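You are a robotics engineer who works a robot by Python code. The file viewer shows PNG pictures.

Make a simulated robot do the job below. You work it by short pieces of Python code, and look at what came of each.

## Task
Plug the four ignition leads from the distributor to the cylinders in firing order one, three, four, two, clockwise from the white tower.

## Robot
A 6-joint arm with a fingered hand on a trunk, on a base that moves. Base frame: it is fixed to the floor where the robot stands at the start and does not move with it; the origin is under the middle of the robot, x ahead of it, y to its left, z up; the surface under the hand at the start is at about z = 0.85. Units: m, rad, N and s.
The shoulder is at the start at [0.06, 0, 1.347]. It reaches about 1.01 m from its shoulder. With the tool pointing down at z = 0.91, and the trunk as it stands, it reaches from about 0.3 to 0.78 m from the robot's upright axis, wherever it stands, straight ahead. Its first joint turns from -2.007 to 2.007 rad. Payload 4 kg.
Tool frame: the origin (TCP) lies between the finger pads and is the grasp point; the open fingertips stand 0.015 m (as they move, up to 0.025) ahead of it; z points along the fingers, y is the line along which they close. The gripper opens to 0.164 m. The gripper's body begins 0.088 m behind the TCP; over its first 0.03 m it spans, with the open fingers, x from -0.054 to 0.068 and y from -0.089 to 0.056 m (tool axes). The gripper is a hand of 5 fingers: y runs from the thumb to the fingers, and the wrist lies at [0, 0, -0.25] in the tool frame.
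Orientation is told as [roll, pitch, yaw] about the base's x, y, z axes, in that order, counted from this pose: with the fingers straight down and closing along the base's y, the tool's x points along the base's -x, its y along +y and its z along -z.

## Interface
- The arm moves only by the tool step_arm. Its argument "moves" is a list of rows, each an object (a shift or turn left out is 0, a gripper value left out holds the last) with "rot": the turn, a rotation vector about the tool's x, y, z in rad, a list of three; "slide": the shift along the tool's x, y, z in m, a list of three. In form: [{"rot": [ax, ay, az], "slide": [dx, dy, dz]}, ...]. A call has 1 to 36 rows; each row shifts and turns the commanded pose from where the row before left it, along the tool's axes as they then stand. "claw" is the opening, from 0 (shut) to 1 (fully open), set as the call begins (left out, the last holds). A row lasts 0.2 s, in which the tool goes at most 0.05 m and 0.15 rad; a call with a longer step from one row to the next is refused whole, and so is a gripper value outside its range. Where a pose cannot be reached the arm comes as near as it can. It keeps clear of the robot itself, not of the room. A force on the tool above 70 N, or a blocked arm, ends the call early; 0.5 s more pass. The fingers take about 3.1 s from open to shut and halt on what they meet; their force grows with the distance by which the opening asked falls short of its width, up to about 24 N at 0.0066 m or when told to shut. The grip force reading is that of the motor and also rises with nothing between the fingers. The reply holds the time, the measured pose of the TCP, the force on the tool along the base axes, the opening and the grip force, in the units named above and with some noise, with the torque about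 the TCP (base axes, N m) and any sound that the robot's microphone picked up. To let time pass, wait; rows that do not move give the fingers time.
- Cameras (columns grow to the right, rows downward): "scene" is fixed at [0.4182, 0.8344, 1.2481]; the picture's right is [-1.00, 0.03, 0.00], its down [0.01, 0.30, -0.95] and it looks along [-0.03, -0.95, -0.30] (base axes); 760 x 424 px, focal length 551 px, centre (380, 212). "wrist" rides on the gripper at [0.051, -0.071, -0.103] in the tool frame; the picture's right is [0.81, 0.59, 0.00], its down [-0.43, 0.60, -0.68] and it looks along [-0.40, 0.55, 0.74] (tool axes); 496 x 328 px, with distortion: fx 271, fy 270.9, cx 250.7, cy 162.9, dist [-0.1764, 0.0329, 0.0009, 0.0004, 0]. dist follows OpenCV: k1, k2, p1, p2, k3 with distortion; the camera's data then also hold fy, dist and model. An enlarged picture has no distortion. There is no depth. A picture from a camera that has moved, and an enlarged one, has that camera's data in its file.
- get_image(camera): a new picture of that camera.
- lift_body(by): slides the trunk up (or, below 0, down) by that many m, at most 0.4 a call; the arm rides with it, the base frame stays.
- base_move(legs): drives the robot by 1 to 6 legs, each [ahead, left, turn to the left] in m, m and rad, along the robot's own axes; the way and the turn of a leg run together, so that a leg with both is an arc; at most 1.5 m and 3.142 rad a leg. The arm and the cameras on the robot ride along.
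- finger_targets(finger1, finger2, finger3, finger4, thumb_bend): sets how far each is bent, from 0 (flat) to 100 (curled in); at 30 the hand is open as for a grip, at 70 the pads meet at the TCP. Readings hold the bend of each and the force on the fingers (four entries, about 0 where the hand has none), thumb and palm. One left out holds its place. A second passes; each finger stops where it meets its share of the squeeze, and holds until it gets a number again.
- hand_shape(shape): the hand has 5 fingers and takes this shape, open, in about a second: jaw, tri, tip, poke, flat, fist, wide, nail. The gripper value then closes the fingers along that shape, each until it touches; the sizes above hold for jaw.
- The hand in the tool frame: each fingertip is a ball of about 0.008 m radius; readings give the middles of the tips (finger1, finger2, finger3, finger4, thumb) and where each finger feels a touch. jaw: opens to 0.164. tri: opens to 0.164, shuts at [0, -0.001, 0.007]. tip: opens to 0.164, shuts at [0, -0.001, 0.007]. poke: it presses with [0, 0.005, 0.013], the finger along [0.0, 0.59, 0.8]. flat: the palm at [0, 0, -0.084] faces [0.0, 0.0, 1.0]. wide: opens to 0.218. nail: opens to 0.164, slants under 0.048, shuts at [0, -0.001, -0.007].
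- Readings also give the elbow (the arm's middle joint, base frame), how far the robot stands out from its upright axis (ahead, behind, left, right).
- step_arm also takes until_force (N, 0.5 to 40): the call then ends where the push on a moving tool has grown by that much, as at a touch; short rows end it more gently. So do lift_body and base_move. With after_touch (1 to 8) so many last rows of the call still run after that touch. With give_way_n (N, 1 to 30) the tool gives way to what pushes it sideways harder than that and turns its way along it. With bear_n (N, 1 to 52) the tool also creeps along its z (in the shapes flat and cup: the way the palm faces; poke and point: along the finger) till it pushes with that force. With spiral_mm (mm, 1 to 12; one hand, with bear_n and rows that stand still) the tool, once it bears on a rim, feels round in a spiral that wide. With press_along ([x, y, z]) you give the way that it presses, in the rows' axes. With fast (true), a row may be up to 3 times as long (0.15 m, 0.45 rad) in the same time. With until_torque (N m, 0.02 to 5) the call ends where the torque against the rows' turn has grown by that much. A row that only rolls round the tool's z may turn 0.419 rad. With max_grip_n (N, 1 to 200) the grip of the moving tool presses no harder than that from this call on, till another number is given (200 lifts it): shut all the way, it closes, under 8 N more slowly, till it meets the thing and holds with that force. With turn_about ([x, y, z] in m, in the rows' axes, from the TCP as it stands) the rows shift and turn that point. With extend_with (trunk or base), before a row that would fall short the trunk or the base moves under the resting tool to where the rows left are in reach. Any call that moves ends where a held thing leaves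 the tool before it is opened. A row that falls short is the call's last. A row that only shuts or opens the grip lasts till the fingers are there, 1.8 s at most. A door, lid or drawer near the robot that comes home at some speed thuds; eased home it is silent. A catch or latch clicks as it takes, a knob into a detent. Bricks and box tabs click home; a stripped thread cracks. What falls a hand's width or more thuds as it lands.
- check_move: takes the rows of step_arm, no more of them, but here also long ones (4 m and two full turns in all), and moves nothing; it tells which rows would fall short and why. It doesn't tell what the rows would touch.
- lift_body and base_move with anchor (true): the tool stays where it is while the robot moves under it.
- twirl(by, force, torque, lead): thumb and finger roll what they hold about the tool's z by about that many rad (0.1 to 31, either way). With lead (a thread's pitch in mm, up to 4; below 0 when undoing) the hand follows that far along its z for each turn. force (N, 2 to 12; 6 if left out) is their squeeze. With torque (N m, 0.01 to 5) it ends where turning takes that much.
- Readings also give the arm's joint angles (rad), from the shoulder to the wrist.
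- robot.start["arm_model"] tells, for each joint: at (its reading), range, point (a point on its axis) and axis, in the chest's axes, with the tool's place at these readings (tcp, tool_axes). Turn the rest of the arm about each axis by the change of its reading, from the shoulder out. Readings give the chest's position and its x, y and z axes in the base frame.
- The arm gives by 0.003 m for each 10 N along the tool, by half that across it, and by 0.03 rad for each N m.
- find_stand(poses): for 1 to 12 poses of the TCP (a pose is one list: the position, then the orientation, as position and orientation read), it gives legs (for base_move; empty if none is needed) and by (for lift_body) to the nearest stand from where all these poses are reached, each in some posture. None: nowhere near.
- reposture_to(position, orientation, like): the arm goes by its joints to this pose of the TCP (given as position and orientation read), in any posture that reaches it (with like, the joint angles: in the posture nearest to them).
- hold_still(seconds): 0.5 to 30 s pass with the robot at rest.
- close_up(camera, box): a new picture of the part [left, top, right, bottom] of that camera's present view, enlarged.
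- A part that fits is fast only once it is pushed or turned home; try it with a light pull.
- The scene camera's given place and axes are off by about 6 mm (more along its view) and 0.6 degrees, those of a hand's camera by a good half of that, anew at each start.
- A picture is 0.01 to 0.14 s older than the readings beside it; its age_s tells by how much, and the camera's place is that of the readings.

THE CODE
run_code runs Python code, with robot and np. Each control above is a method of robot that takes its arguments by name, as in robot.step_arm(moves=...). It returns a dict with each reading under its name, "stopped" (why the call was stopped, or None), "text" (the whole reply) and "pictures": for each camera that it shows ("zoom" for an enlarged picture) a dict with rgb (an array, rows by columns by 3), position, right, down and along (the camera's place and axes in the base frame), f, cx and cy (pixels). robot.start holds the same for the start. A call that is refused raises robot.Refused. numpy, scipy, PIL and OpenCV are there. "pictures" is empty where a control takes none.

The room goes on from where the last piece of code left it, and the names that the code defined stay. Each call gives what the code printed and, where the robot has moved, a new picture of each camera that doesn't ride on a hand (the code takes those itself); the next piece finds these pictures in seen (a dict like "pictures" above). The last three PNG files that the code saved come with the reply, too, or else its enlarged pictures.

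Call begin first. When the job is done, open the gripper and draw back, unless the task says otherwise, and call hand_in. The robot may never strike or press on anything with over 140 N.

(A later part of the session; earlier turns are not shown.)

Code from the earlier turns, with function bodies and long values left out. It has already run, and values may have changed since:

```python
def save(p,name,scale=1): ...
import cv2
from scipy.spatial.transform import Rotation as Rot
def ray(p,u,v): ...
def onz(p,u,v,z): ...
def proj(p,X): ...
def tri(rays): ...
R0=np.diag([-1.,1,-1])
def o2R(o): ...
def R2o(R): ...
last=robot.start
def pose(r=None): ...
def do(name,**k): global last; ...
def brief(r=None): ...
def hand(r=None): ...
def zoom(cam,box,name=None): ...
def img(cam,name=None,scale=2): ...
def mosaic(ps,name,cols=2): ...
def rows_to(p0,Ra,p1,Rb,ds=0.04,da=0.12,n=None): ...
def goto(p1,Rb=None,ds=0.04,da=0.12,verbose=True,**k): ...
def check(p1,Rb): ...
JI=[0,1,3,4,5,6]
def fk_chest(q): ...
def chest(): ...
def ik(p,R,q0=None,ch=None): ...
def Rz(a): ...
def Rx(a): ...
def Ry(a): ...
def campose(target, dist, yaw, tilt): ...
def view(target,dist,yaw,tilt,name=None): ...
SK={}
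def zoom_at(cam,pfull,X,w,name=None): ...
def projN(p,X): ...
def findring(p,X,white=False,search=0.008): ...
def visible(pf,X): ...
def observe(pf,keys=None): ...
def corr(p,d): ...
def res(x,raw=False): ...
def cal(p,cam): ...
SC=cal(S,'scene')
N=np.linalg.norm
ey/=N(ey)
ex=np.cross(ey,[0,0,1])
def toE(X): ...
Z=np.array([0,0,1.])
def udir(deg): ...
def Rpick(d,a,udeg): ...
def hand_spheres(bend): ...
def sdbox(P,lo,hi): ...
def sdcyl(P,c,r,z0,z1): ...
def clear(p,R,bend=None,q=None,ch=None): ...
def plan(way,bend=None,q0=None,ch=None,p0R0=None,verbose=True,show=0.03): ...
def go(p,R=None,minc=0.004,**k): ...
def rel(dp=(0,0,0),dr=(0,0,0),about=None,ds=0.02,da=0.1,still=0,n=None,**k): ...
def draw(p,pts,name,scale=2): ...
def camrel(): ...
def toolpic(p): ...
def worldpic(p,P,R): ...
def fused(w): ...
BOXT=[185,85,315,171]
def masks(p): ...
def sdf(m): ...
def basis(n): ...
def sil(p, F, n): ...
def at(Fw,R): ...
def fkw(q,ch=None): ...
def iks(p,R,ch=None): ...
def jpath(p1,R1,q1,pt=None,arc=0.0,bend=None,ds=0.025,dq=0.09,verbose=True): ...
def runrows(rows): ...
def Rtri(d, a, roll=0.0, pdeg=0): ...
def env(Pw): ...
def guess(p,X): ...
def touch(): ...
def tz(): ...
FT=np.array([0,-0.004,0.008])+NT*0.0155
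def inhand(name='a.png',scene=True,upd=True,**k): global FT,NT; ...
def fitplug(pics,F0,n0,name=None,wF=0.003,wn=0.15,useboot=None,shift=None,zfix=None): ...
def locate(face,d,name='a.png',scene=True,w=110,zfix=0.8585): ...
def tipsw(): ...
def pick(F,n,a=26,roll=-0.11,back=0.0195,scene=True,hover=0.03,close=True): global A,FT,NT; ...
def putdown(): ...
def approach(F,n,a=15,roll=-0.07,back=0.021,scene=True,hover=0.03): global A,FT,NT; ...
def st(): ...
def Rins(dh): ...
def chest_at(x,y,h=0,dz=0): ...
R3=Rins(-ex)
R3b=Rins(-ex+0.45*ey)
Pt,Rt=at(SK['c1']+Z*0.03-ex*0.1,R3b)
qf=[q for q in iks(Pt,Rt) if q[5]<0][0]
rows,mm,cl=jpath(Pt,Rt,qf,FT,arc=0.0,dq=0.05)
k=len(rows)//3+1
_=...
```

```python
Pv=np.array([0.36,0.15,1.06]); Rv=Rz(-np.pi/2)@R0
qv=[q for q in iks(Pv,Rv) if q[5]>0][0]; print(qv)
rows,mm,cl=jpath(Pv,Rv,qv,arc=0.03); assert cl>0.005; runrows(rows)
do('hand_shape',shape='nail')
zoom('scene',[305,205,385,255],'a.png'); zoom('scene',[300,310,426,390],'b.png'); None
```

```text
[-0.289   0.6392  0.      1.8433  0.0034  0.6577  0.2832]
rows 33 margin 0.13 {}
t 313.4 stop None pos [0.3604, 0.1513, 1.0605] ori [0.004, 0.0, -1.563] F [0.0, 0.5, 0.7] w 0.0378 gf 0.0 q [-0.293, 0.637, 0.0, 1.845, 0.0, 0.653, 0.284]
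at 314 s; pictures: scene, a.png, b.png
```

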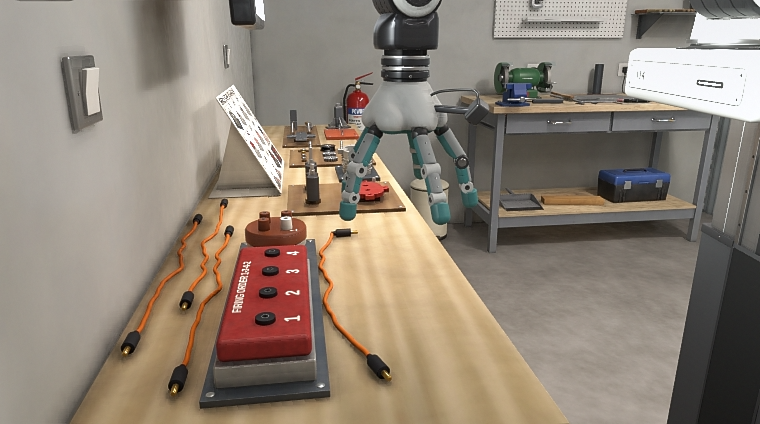

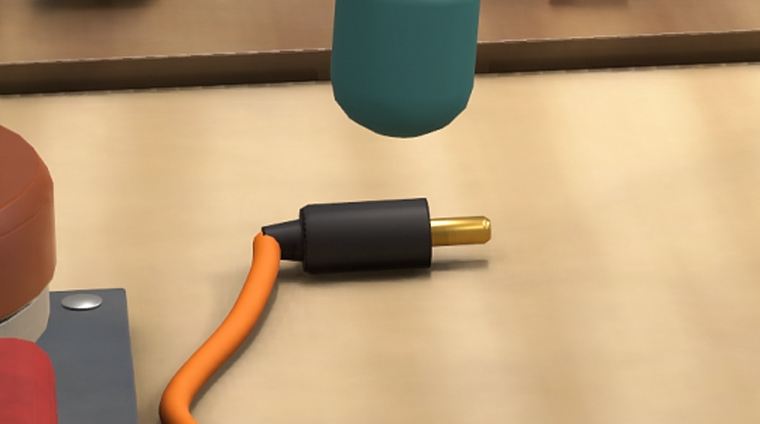

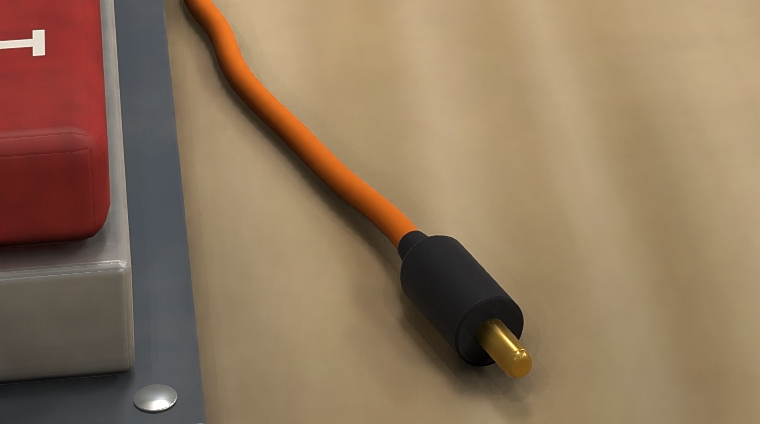

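```python
zs=cal(zoom_at('scene',SC,[0.39,0.25,0.86],126),'scene'); face,d=guess(zs,[0.385,0.27,0.86]); print(face,d)
cab=face-d*0.062
do('step_arm',moves=[{}],claw=0.021/0.164); do('hold_still',seconds=1); hand()
Rg=Rtri(d,0.0,0.0)
NB=[0,66,66,0,66]
Pg=np.array([cab[0],cab[1],0.854])
plan([(Pg+Z*0.09,Rg),(Pg+Z*0.03,Rg),(Pg+Z*0.012,Rg)],bend=NB)
print([toE(Pg+Rg@np.array(t)) for t in last['fingertips']])
```

```text
[0.3896 0.2445 0.8588] [-0.4312  0.9023  0.    ]
bend [0.0, 71.0, 71.0, 9.0, 59.0] ff [0.0, 0.0, 0.1, 0.1, 0.1, 0.0] tips [[0.1135, -0.0355, -0.0111], [0.0109, 0.0153, -0.0074], [-0.0109, 0.015, -0.0072], [-0.1081, -0.0347, -0.0073], [0.0002, -0.0181, -0.0082]]
[0.416 0.189 0.944] q [-0.33  1.01  1.51  0.    0.62 -0.12] margin 0.77 err 0.0 min|q6| 0.62 {}
[0.416 0.189 0.884] q [-0.33  1.15  1.43  0.    0.56 -0.12] margin 0.82 err 0.0 min|q6| 0.56 {'table': (0.019, 'f2.tip'), 'plate': (0.0231, 'f3.2'), 'cover': (0.0093, 'f3.1'), 'head': (0.0125, 'f3.1')}
[0.416 0.189 0.866] q [-0.33  1.19  1.4   0.    0.55 -0.12] margin 0.87 err 0.0 min|q6| 0.55 {'table': (0.001, 'f2.tip'), 'plate': (0.0095, 'f3.2'), 'cover': (0.0093, 'f3.1'), 'head': (0.0043, 'f3.1')}
[array([-0.1926,  0.1903,  0.8651]), array([-0.1109,  0.1101,  0.8614]), array([-0.104 ,  0.0895,  0.8612]), array([-0.119 , -0.0187,  0.8613]), array([-0.1389,  0.0891,  0.8622])]
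at 319 s; pictures: scene, 534_zoom.png
```

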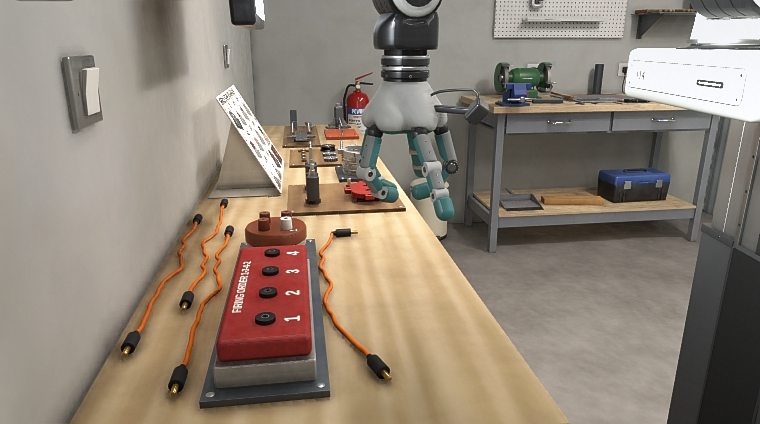

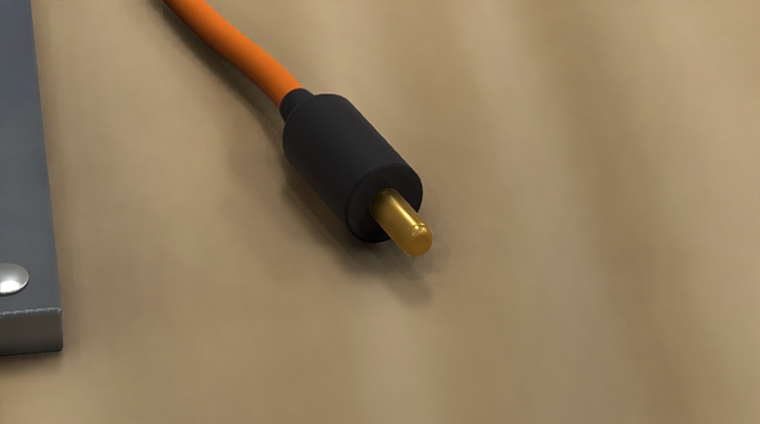

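```python
do('step_arm',moves=[{}],claw=0.029/0.164); do('hold_still',seconds=1); hand()
NB=[0,63,63,0,63]
Pg=face-d*0.016; Pg[2]=0.854
go(Pg+Z*0.09,Rg,verbose=False); go(Pg+Z*0.03,Rg,verbose=False); do('hold_still',seconds=0.5)
F,n,P,R=locate(face,d,'a.png'); hand()
err=F-n*0.016-(P+R@np.array([0,-0.002,0])); print(err)
rel([err[0],err[1],0]); rel([0,0,0.858-P[2]])
r=rel((0,0,-0.012),ds=0.002,until_force=3.0); st(); print(tipsw()[:,2],pose()[0])
ps=[zoom_at('scene',SC,face+Z*0.005,110),zoom('wrist',BOXT)]
r=do('step_arm',moves=[{}]*8,claw=0,max_grip_n=5,bear_n=3); print(r['text'].split('chest axes')[1][60:]); st()
ps+=[zoom_at('scene',SC,face+Z*0.005,110),zoom('wrist',BOXT)]
mosaic(ps,'b.png')
```

```text
bend [0.0, 69.0, 69.0, 9.0, 57.0] ff [0.0, 0.0, 0.0, 0.1, 0.1, 0.0] tips [[0.1135, -0.0355, -0.0111], [0.0131, 0.0177, -0.0069], [-0.0131, 0.0178, -0.0069], [-0.1081, -0.0347, -0.0073], [0.0003, -0.0219, -0.0076]]
face [0.389  0.2445 0.8577] n [-0.4198  0.9076  0.0035] E [-0.1428  0.1534  0.8577] [(22, 32), (23, 34)] 0.086 [-0.0004 -0.0006]
bend [0.0, 69.0, 69.0, 9.0, 57.0] ff [0.1, 0.0, 0.0, 0.0, 0.1, 0.0] tips [[0.1135, -0.0355, -0.0111], [0.0131, 0.0177, -0.0069], [-0.0131, 0.0178, -0.0069], [-0.1081, -0.0347, -0.0073], [0.0003, -0.0219, -0.0076]]
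[ 0.0011  0.0005 -0.0264]
F [-0.14, 0.28, 1.22] bend [0.0, 69.0, 69.0, 3.0, 57.0] ff [0.0, 0.1, 0.0, 0.0, 1.2, 0.0] tips [[0.0131, 0.0189, -0.008], [-0.013, 0.0178, -0.0085], [0.0003, -0.0219, -0.0076]]
['touch: [-, -, -, -, [-0.0004, -0.0228, 0.0005]]']
[0.8618 0.8591 0.8596 0.8588 0.8585] [0.4001 0.2309 0.8519]
 0.0017, 1.0]]
F [-0.68, -0.27, 4.19] bend [12.0, 72.0, 72.0, 12.0, 60.0] ff [2.4, 2.2, 2.0, 2.0, 4.0, 0.0] tips [[0.01, 0.0128, -0.0078], [-0.0094, 0.0128, -0.0079], [-0.0003, -0.016, -0.0081]]
['touch: [[0.106, -0.0337, 0.0021], [0.01, 0.0069, -0.0094], [-0.0083, 0.0073, -0.0094], [-0.1067, -0.0338, 0.002], [-0.0002, -0.0114, -0.0101]]']
at 329 s; pictures: scene, a.png, b.png
```

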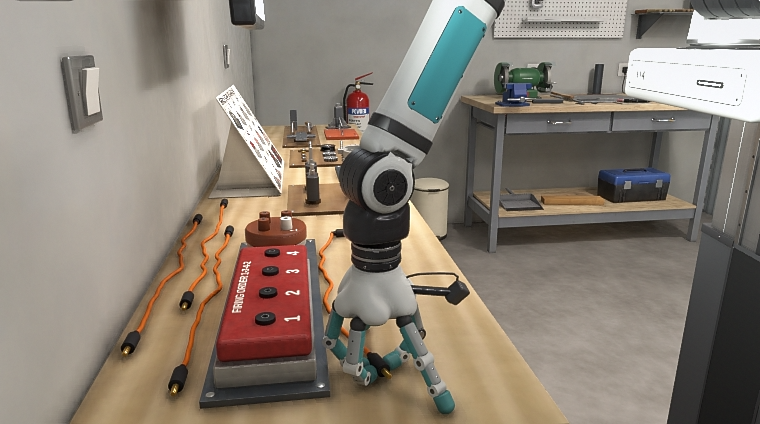

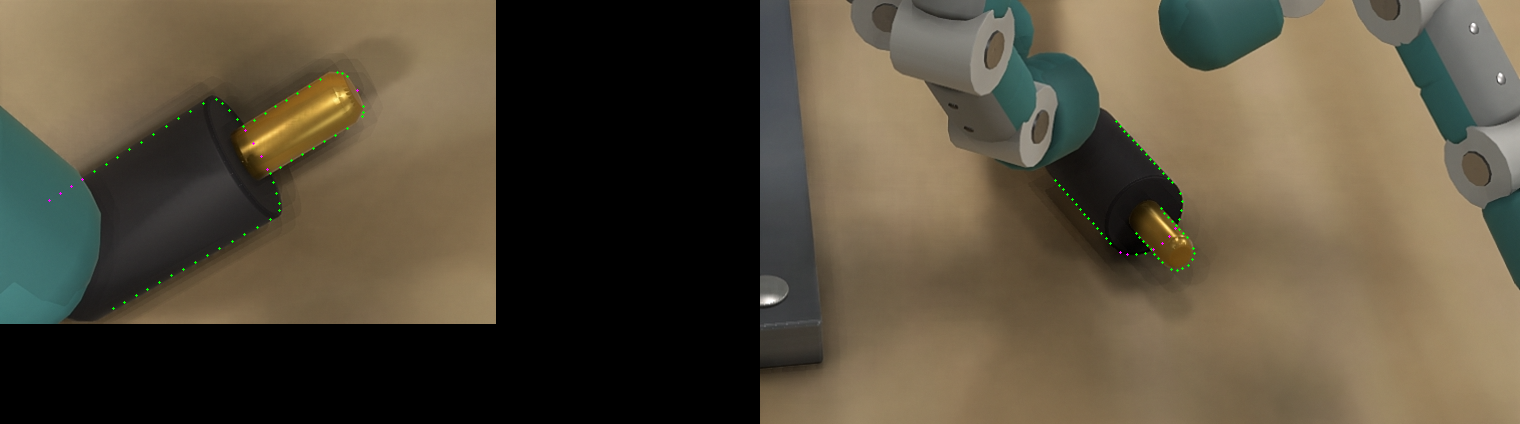

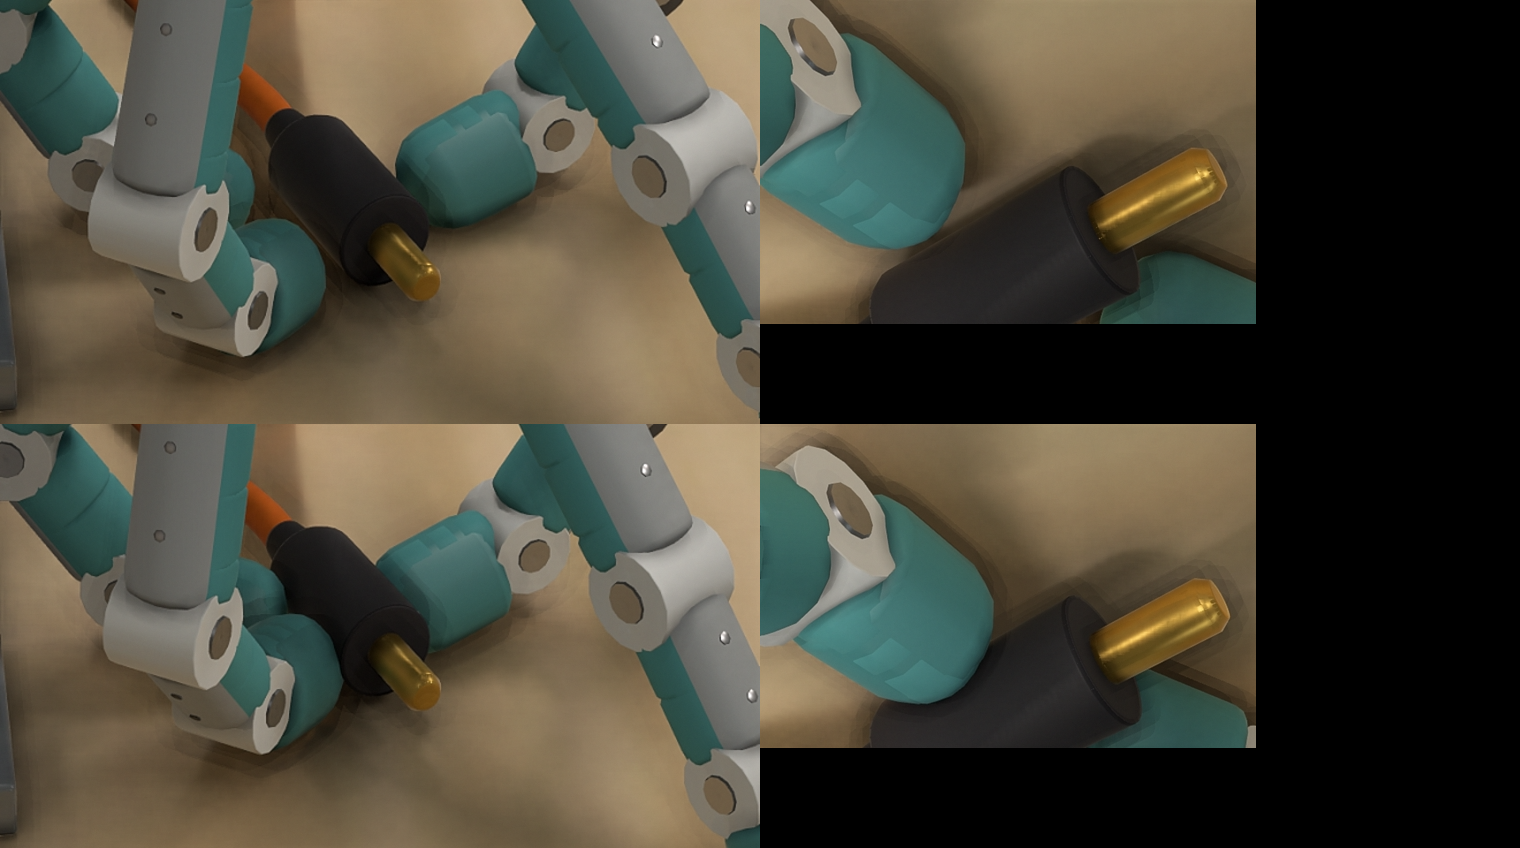

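```python
rel((0,0,0.024),ds=0.008,still=2); st()
NT=np.array([1.,0,0]); FT=np.array([0.016,-0.002,-0.0105]); BOXP=[205,85,345,177]
_=inhand('a.png')
rel((-0.05,0,0.02),ds=0.008); rel((0,0,0),(0,0,0.3),da=0.05); rel((0,0,0),(0,0,-0.3),da=0.05);  st()
_=inhand('b.png')
do('step_arm',moves=[{}]*4,claw=0,max_grip_n=14); st()
_=inhand('c.png')
```

```text
F [-0.28, 0.0, -0.32] bend [23.0, 72.0, 72.0, 23.0, 60.0] ff [0.0, 2.4, 2.2, 0.0, 4.5, 0.0] tips [[0.01, 0.0128, -0.0078], [-0.0096, 0.0133, -0.0084], [-0.0003, -0.016, -0.0081]]
['touch: [-, [0.0097, 0.0065, -0.0088], [-0.0101, 0.0073, -0.0092], -, [-0.0002, -0.0109, -0.0104]]']
face [0.3885 0.2436 0.8831] n [-0.4075  0.9129  0.0222] | tool [ 0.016  -0.0015 -0.0083] phi -1.3 az 1.3 [(20, 10), (20, 10)] 0.105 [ 0.0004 -0.0006]
F [-0.66, 0.4, -0.55] bend [23.0, 72.0, 72.0, 23.0, 60.0] ff [0.1, 2.2, 2.4, 0.0, 4.4, 0.0] tips [[0.01, 0.0128, -0.0078], [-0.0096, 0.0133, -0.0084], [-0.0003, -0.016, -0.0081]]
['touch: [-, [0.0104, 0.0069, -0.0096], [-0.0101, 0.007, -0.0089], -, [0.0, -0.0111, -0.0101]]']
face [0.3386 0.2441 0.9028] n [-0.4174  0.9077  0.0425] | tool [ 0.0159 -0.0013 -0.0083] phi -2.4 az 0.9 [(20, 10), (22, 10)] 0.083 [ 0.0004 -0.0008]
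F [0.24, 0.22, -0.05] bend [26.0, 73.0, 73.0, 27.0, 60.0] ff [0.1, 5.3, 5.9, 0.0, 11.0, 0.0] tips [[0.0092, 0.0124, -0.009], [-0.0096, 0.0117, -0.0082], [-0.0003, -0.0159, -0.0094]]
['touch: [-, [0.0095, 0.0073, -0.0105], [-0.0091, 0.0072, -0.0104], -, [0.0002, -0.011, -0.0095]]']
face [0.3387 0.2441 0.9047] n [-0.4152  0.9067  0.0737] | tool [ 0.0158 -0.0013 -0.0102] phi -4.2 az 1.0 [(20, 9), (19, 11)] 0.082 [ 0.0004 -0.0008]
at 338 s; pictures: scene, a.png, b.png, c.png
```

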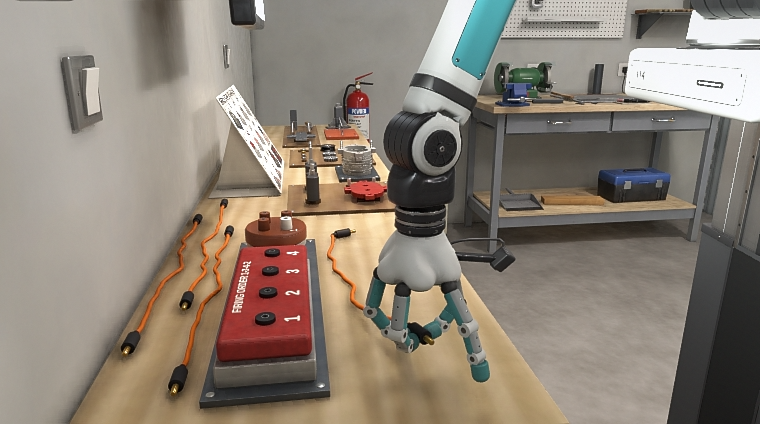

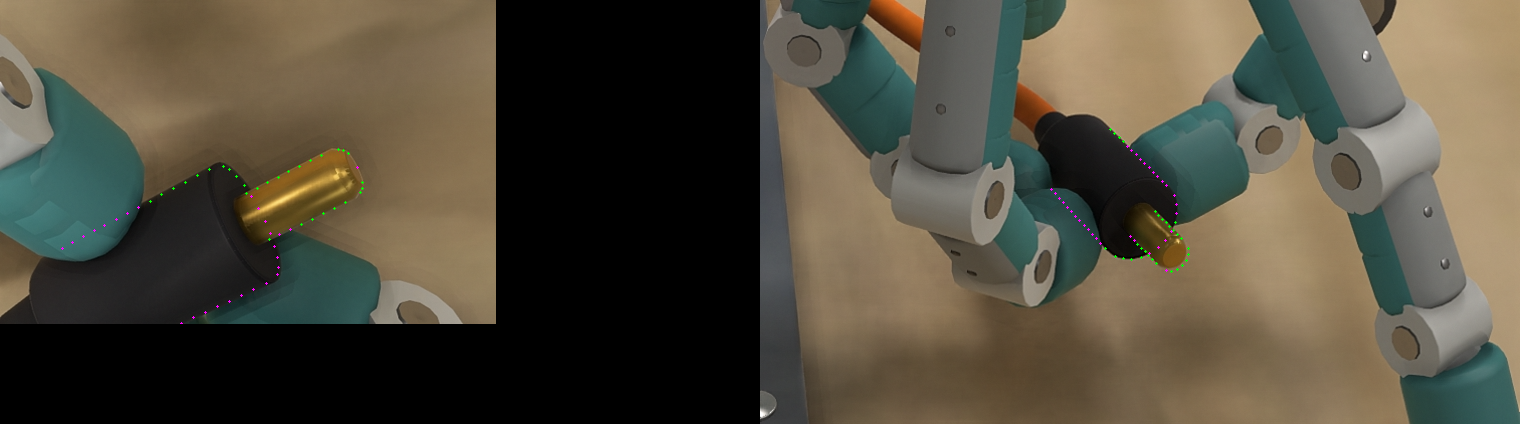

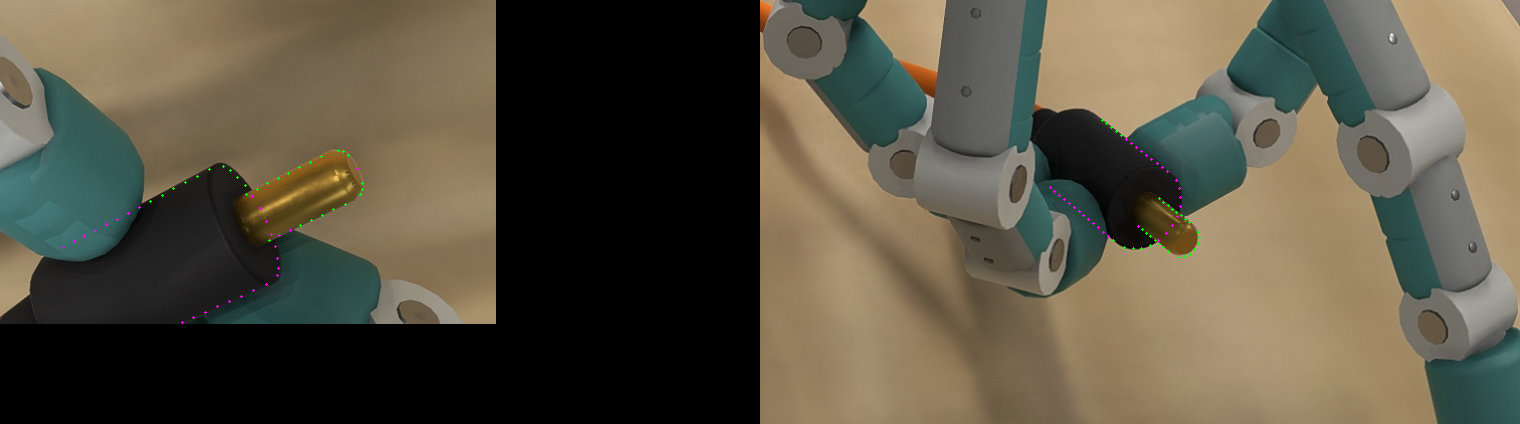

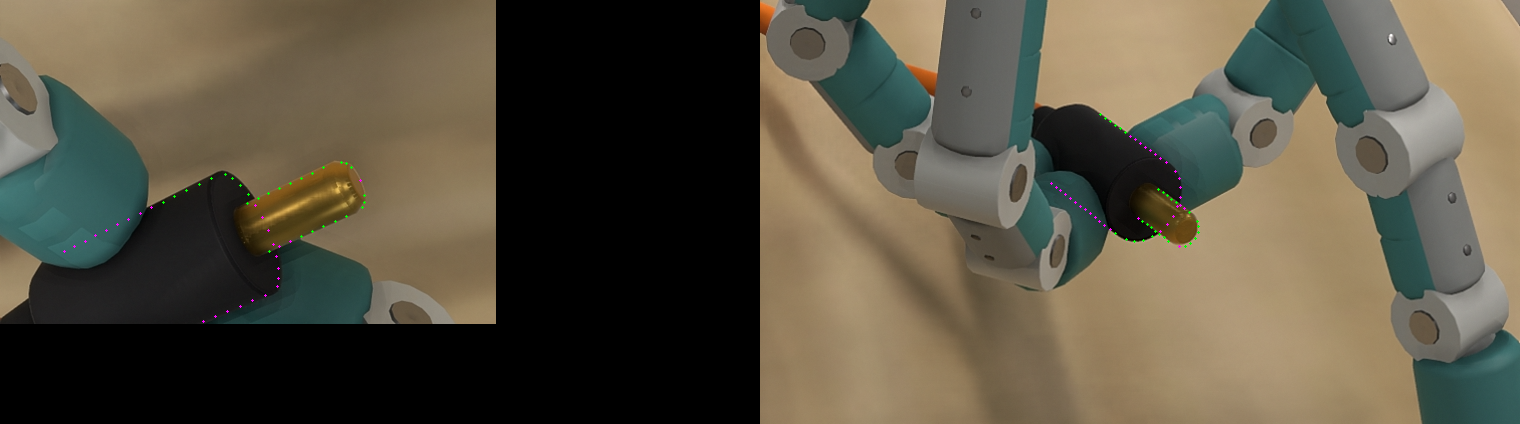

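```python
def nail_release(w=0.03,up=0.04):
    # lower till touch, open, rise
    do('step_arm',moves=[{}]*3,claw=w/0.164); do('hold_still',seconds=0.5); rel([0,0,up],ds=0.01)
rel((-0.01,0.03,-0.02),ds=0.01)
do('step_arm',moves=[{}]*3,claw=0,max_grip_n=5); st()
r=rel((0,0,-0.03),ds=0.002,until_force=3); brief()
P,R=pose(); Fw=P+R@FT; dw=R@NT
nail_release(); hand()
zs=cal(zoom_at('scene',SC,Fw*[1,1,0]+Z*0.86,160,'b.png'),'scene'); face,d=guess(zs,Fw*[1,1,0]+Z*0.86); print(face,d)
F,n,P,R=locate(face,d,'a.png')
img('wrist','c.png'); None
```

```text
F [0.25, -0.09, -0.31] bend [25.0, 72.0, 72.0, 25.0, 60.0] ff [0.1, 2.0, 2.7, 0.1, 4.6, 0.0] tips [[0.0102, 0.013, -0.0084], [-0.0099, 0.0133, -0.0087], [0.0, -0.0172, -0.0082]]
['touch: [-, [0.0103, 0.0069, -0.011], [-0.0099, 0.0064, -0.0092], -, [-0.0001, -0.0112, -0.0098]]']
t 343.3 stop stopped in row 10: the force on the tool changed by as much as was asked; the commanded pose now lies on the row's line, as far along as the tool got pos [0.3375, 0.2604, 0.8605] ori [0.004, 0.001, -1.127] F [1.1, 0.7, 0.8] w 0.0178 gf 4.7 q [-0.499, 1.127, 0.0, 1.581, 0.003, 0.424, 0.049]
bend [0.0, 69.0, 68.0, 0.0, 57.0] ff [0.0, 0.0, 0.1, 0.1, 0.0, 0.1] tips [[0.1118, -0.0372, -0.0111], [0.0138, 0.0178, -0.0081], [-0.0133, 0.0195, -0.007], [-0.1132, -0.0371, -0.0108], [0.0, -0.0229, -0.007]]
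[0.3285 0.2763 0.8588] [-0.3992  0.9169  0.    ]
face [0.3281 0.2764 0.8581] n [-0.3939  0.9192  0.0013] E [-0.1998  0.1919  0.8581] [(22, 36), (23, 36)] 0.076 [-0.0003 -0.0005]
at 347 s; pictures: scene, b.png, a.png, c.png
```

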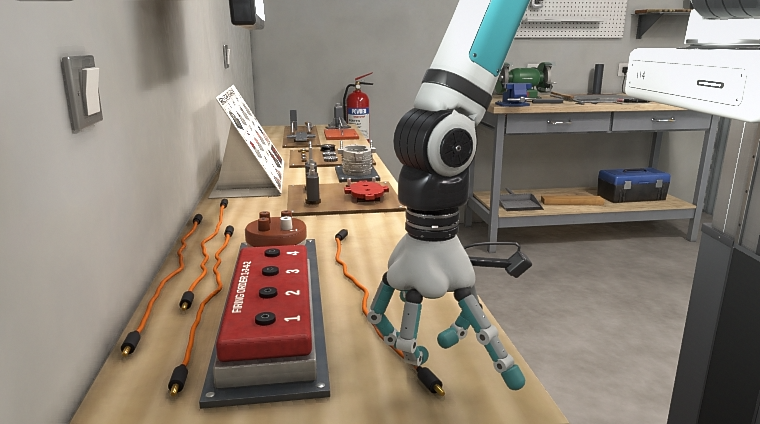

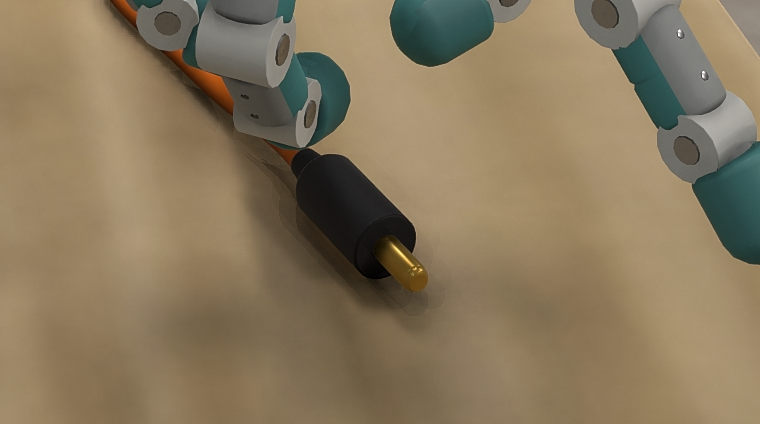

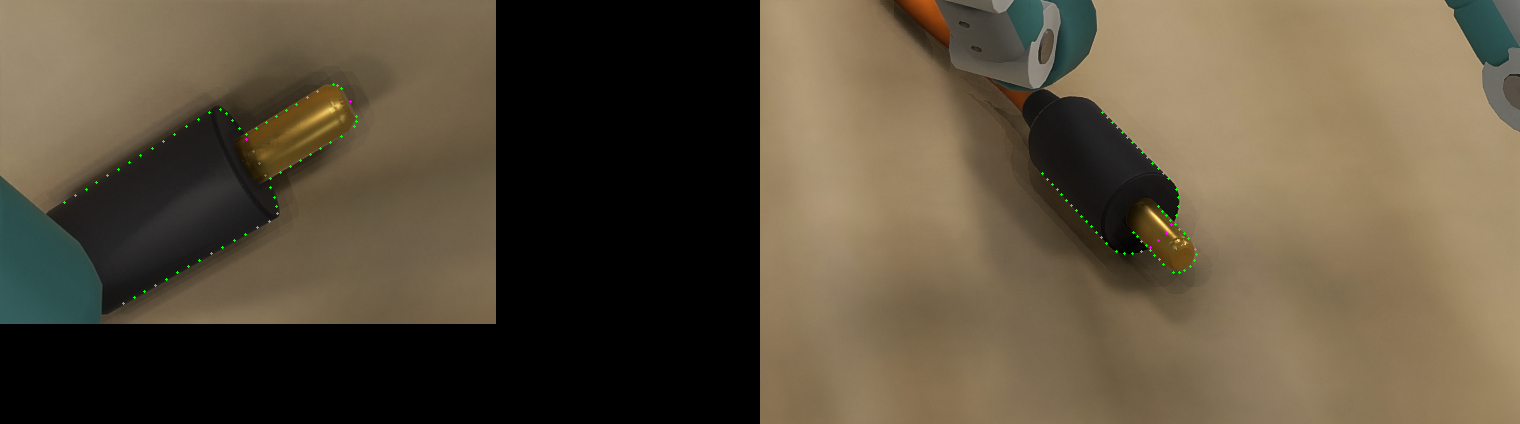

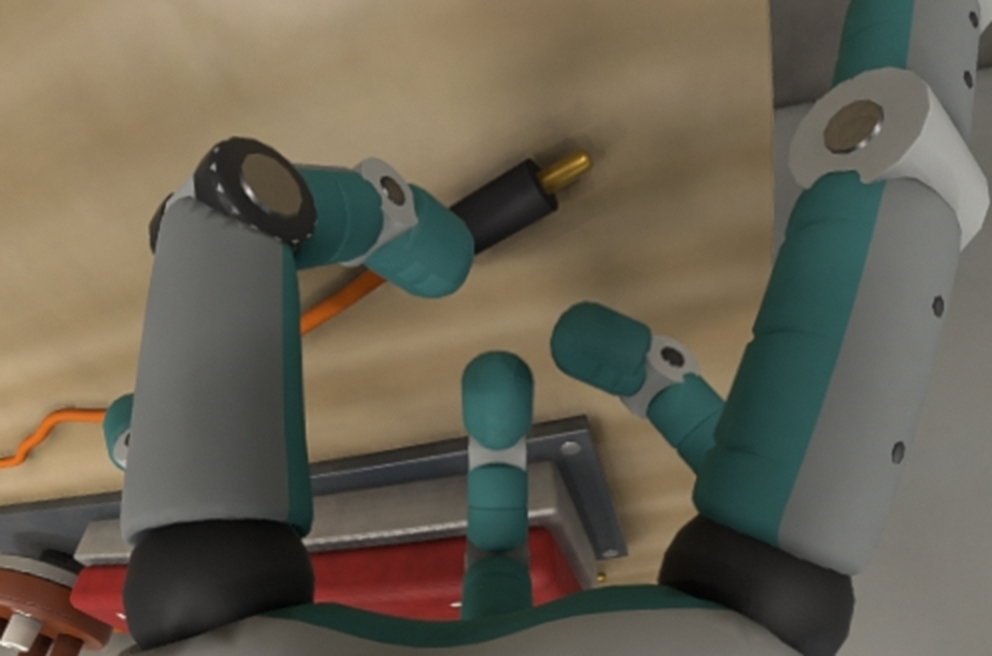

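```python
def orange(p):
    hsv=cv2.cvtColor(np.asarray(p['rgb']).astype(np.uint8),cv2.COLOR_RGB2HSV_FULL).astype(float)
    H=hsv[...,0]*360/256
    return ((H>10)&(H<31)&(hsv[...,1]>175)&(hsv[...,2]>60))
def cablepts(p,z=0.855):
    m=orange(p); v,u=np.nonzero(m)
    if 'dist' in p and p.get('dist') is not None:
        K=np.array([[p['f'],0,p['cx']],[0,p.get('fy',p['f']),p['cy']],[0,0,1]])
        xy=cv2.undistortPointsIter(np.stack([u,v],1).astype(float)[:,None],K,np.array(p['dist'],float),None,None,(3,50,1e-9))[:,0]
    else: xy=np.stack([(u-p['cx'])/p['f'],(v-p['cy'])/p['f']],1)
    D=xy[:,:1]*p['right']+xy[:,1:]*p['down']+p['along']
    return p['position']+D*((z-p['position'][2])/D[:,2])[:,None]
face=F.copy(); d=n*[1,1,0]; d/=N(d); lat=np.cross(Z,d)
w=img('wrist'); P,R=fused(w); C=cablepts(worldpic(w,P,R),0.856)
s=(face-C)@d; t=(C-face)@lat
for s0 in np.arange(0.04,0.1,0.01): 
    k=(np.abs(s-s0)<0.005)&(np.abs(t)<0.04)
    if k.any(): print(round(s0,3),k.sum(),t[k].mean().round(4))
k=(np.abs(s-0.061)<0.012)&(np.abs(t)<0.04); co=np.polyfit(s[k],t[k],1); print(co)
G=face-d*0.061+lat*np.polyval(co,0.061); dc=d-lat*co[0]; dc/=N(dc)
do('step_arm',moves=[{}],claw=0.018/0.164)
Rg=Rtri(dc,0,0); Pg=G-Rg@np.array([0,-0.0015,0]); Pg[2]=0.875
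plan([(Pg,Rg)],bend=NB)
rel([Pg[0]-P[0],Pg[1]-P[1],0],Rot.from_matrix(Rg@R.T).as_rotvec()); rel([0,0,0.858-P[2]])
r=rel((0,0,-0.012),ds=0.002,until_force=3.0); st()
ps=[zoom_at('scene',SC,G+d*0.01+Z*0.005,110),zoom('wrist',BOXP)]
r=do('step_arm',moves=[{}]*8,claw=0,max_grip_n=5,bear_n=3); st()
ps+=[zoom_at('scene',SC,G+d*0.01+Z*0.005,110),zoom('wrist',BOXP)]
mosaic(ps,'b.png')
```

```text
0.07 81 0.0016
0.08 103 0.0012
0.09 102 0.0009
[ 0.1564 -0.0095]
[0.353 0.221 0.875] q [-0.42  1.09  1.61  0.    0.44  0.17] margin 0.93 err 0.0 min|q6| 0.44 {'table': (0.01, 'f2.tip')}
F [-0.04, -0.03, 0.69] bend [0.0, 72.0, 72.0, 0.0, 59.0] ff [0.0, 0.1, 0.1, 0.0, 0.1, 0.1] tips [[0.0097, 0.0139, -0.008], [-0.01, 0.0136, -0.0083], [0.0004, -0.0176, -0.0072]]
[]
F [-0.11, -0.28, 5.88] bend [13.0, 74.0, 74.0, 13.0, 63.0] ff [2.6, 0.0, 0.1, 3.0, 0.0, 0.0] tips [[0.0072, 0.0082, -0.0067], [-0.0076, 0.0095, -0.0069], [-0.0008, -0.0112, -0.0069]]
['touch: [[0.1039, -0.0335, 0.0032], -, -, [-0.1042, -0.0332, 0.0018], -]']
at 355 s; pictures: scene, b.png
```

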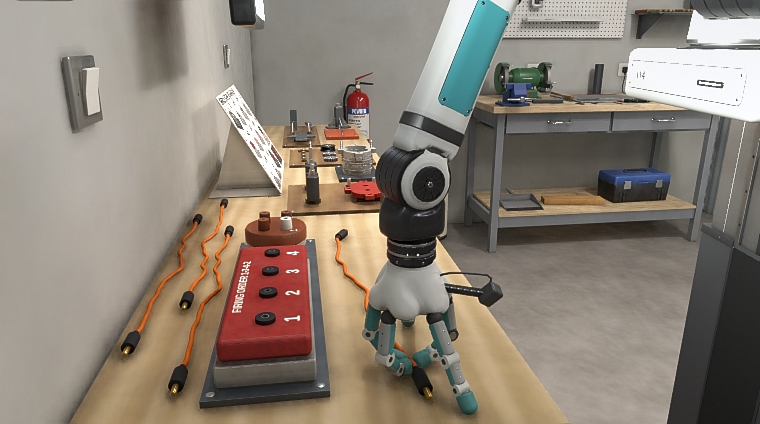

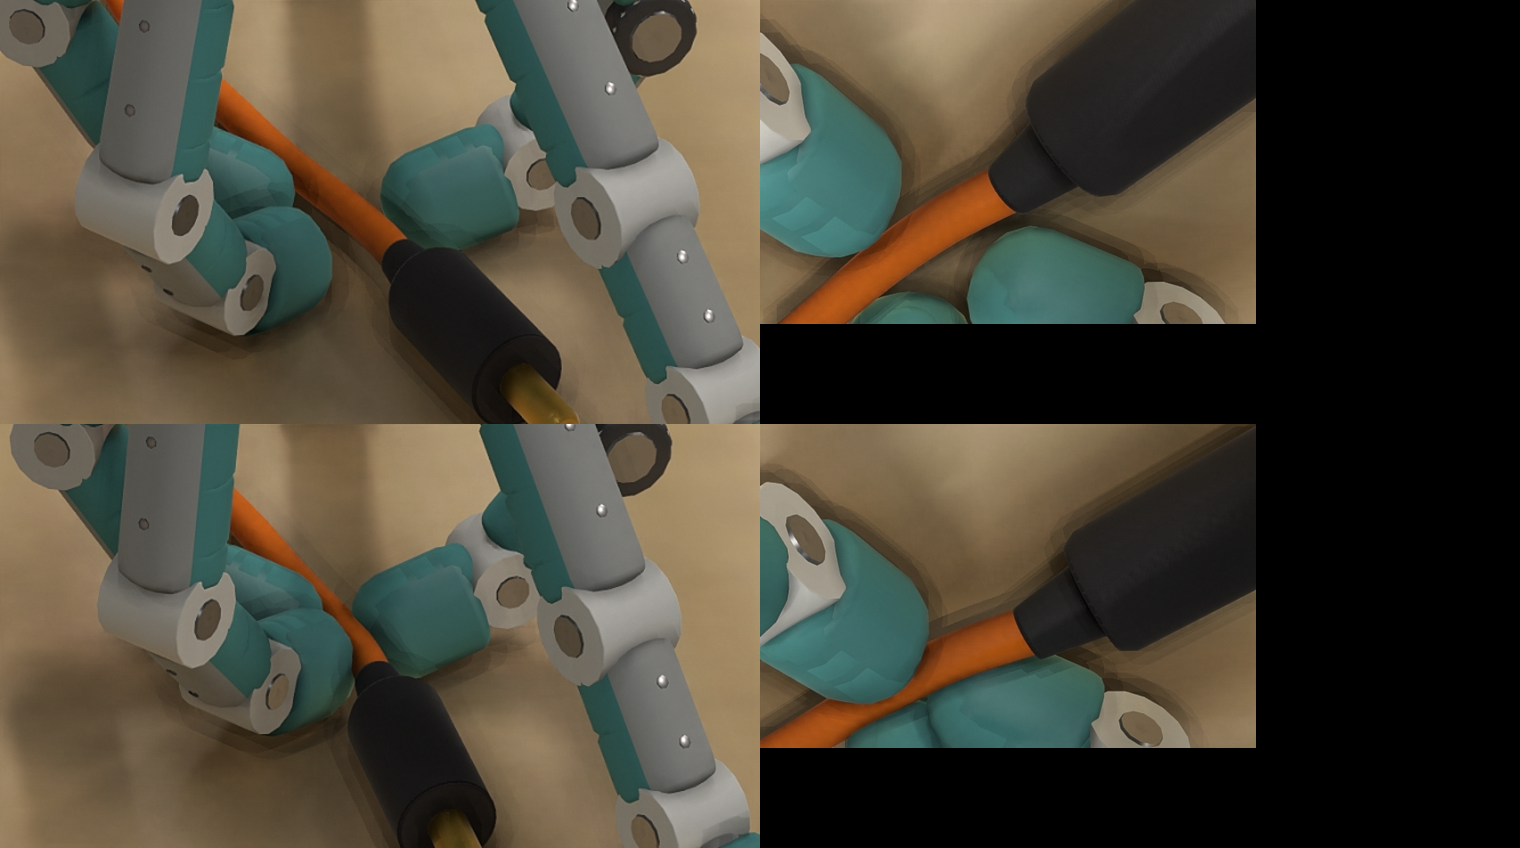

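```python
r=do('step_arm',moves=[{}]*6,claw=0,max_grip_n=18); st()
ps=[zoom_at('scene',SC,G+d*0.01+Z*0.005,110),zoom('wrist',BOXP)]
rel((0,0,0.016),ds=0.004,still=2); st()
ps+=[zoom_at('scene',SC,G+d*0.01+Z*0.015,110),zoom('wrist',BOXP)]
mosaic(ps,'b.png')
```

```text
F [-0.49, -0.01, 6.83] bend [15.0, 74.0, 74.0, 17.0, 63.0] ff [3.2, 0.1, 0.0, 3.8, 0.0, 0.0] tips [[0.0065, 0.0089, -0.0069], [-0.0076, 0.0095, -0.0069], [-0.0002, -0.0097, -0.007]]
['touch: [[0.1032, -0.0331, 0.0035], -, -, [-0.1021, -0.0331, 0.0033], -]']
F [0.28, -0.22, -0.03] bend [22.0, 74.0, 74.0, 27.0, 63.0] ff [0.0, 0.1, 0.1, 0.0, 0.0, 0.0] tips [[0.0065, 0.0089, -0.0069], [-0.0076, 0.0095, -0.0069], [-0.0002, -0.0097, -0.007]]
[]
at 359 s; pictures: scene, b.png
```

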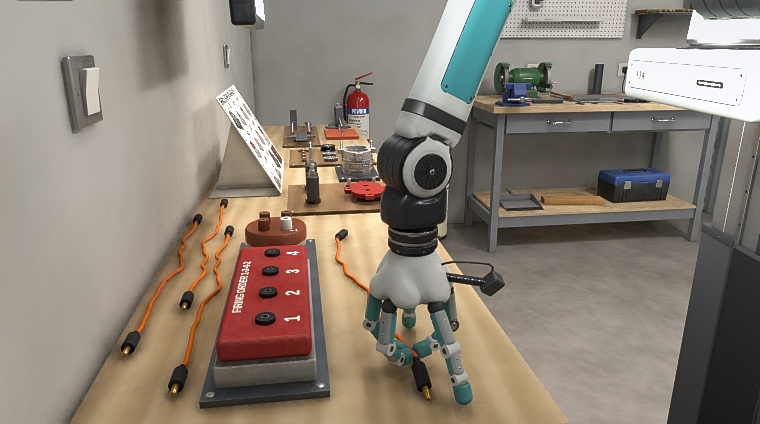

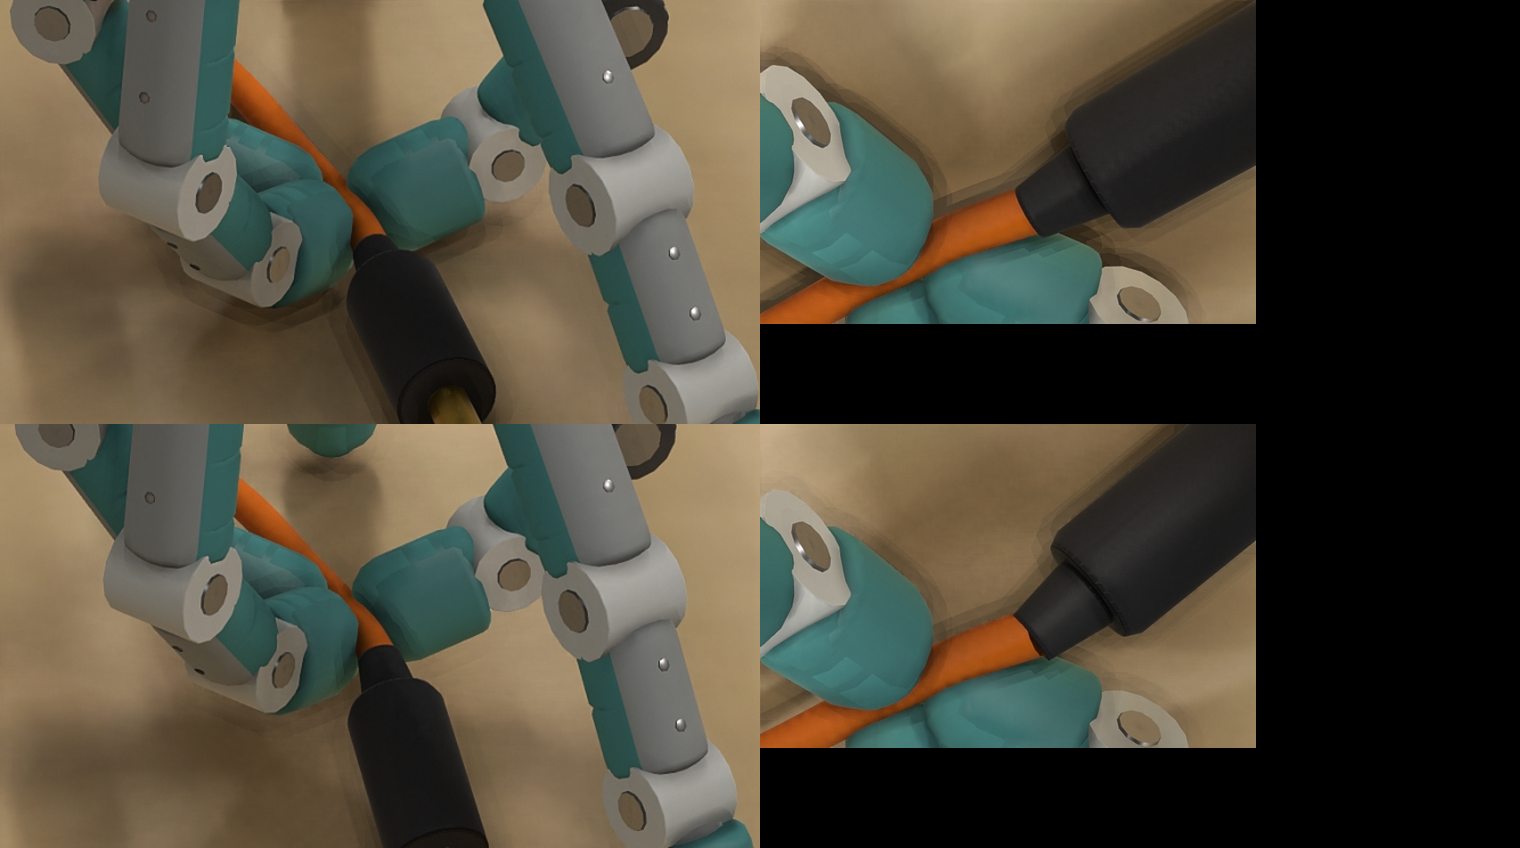

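```python
ps=[]
for i in range(3):
    rel(np.array([0,0,0.022])+d*0.012,ds=0.004,still=2); st()
    P,R=pose(); ps+=[zoom_at('scene',SC,P+d*0.01-Z*0.015,150),zoom('wrist',[195,50,345,177])]
mosaic(ps,'b.png')
```

```text
F [-0.02, 0.24, -0.03] bend [22.0, 74.0, 74.0, 27.0, 63.0] ff [0.0, 0.1, 0.1, 0.0, 0.1, 0.1] tips [[0.0065, 0.0089, -0.0069], [-0.0076, 0.0095, -0.0069], [-0.0002, -0.0097, -0.007]]
[]
F [0.16, -0.1, -0.29] bend [22.0, 74.0, 74.0, 27.0, 63.0] ff [0.1, 0.0, 0.0, 0.0, 0.1, 0.0] tips [[0.0065, 0.0089, -0.0069], [-0.0076, 0.0095, -0.0069], [-0.0002, -0.0097, -0.007]]
[]
F [0.35, -0.09, -0.45] bend [22.0, 74.0, 74.0, 27.0, 63.0] ff [0.0, 0.0, 0.0, 0.0, 0.1, 0.0] tips [[0.0065, 0.0089, -0.0069], [-0.0076, 0.0095, -0.0069], [-0.0002, -0.0097, -0.007]]
[]
at 367 s; pictures: scene, b.png
```

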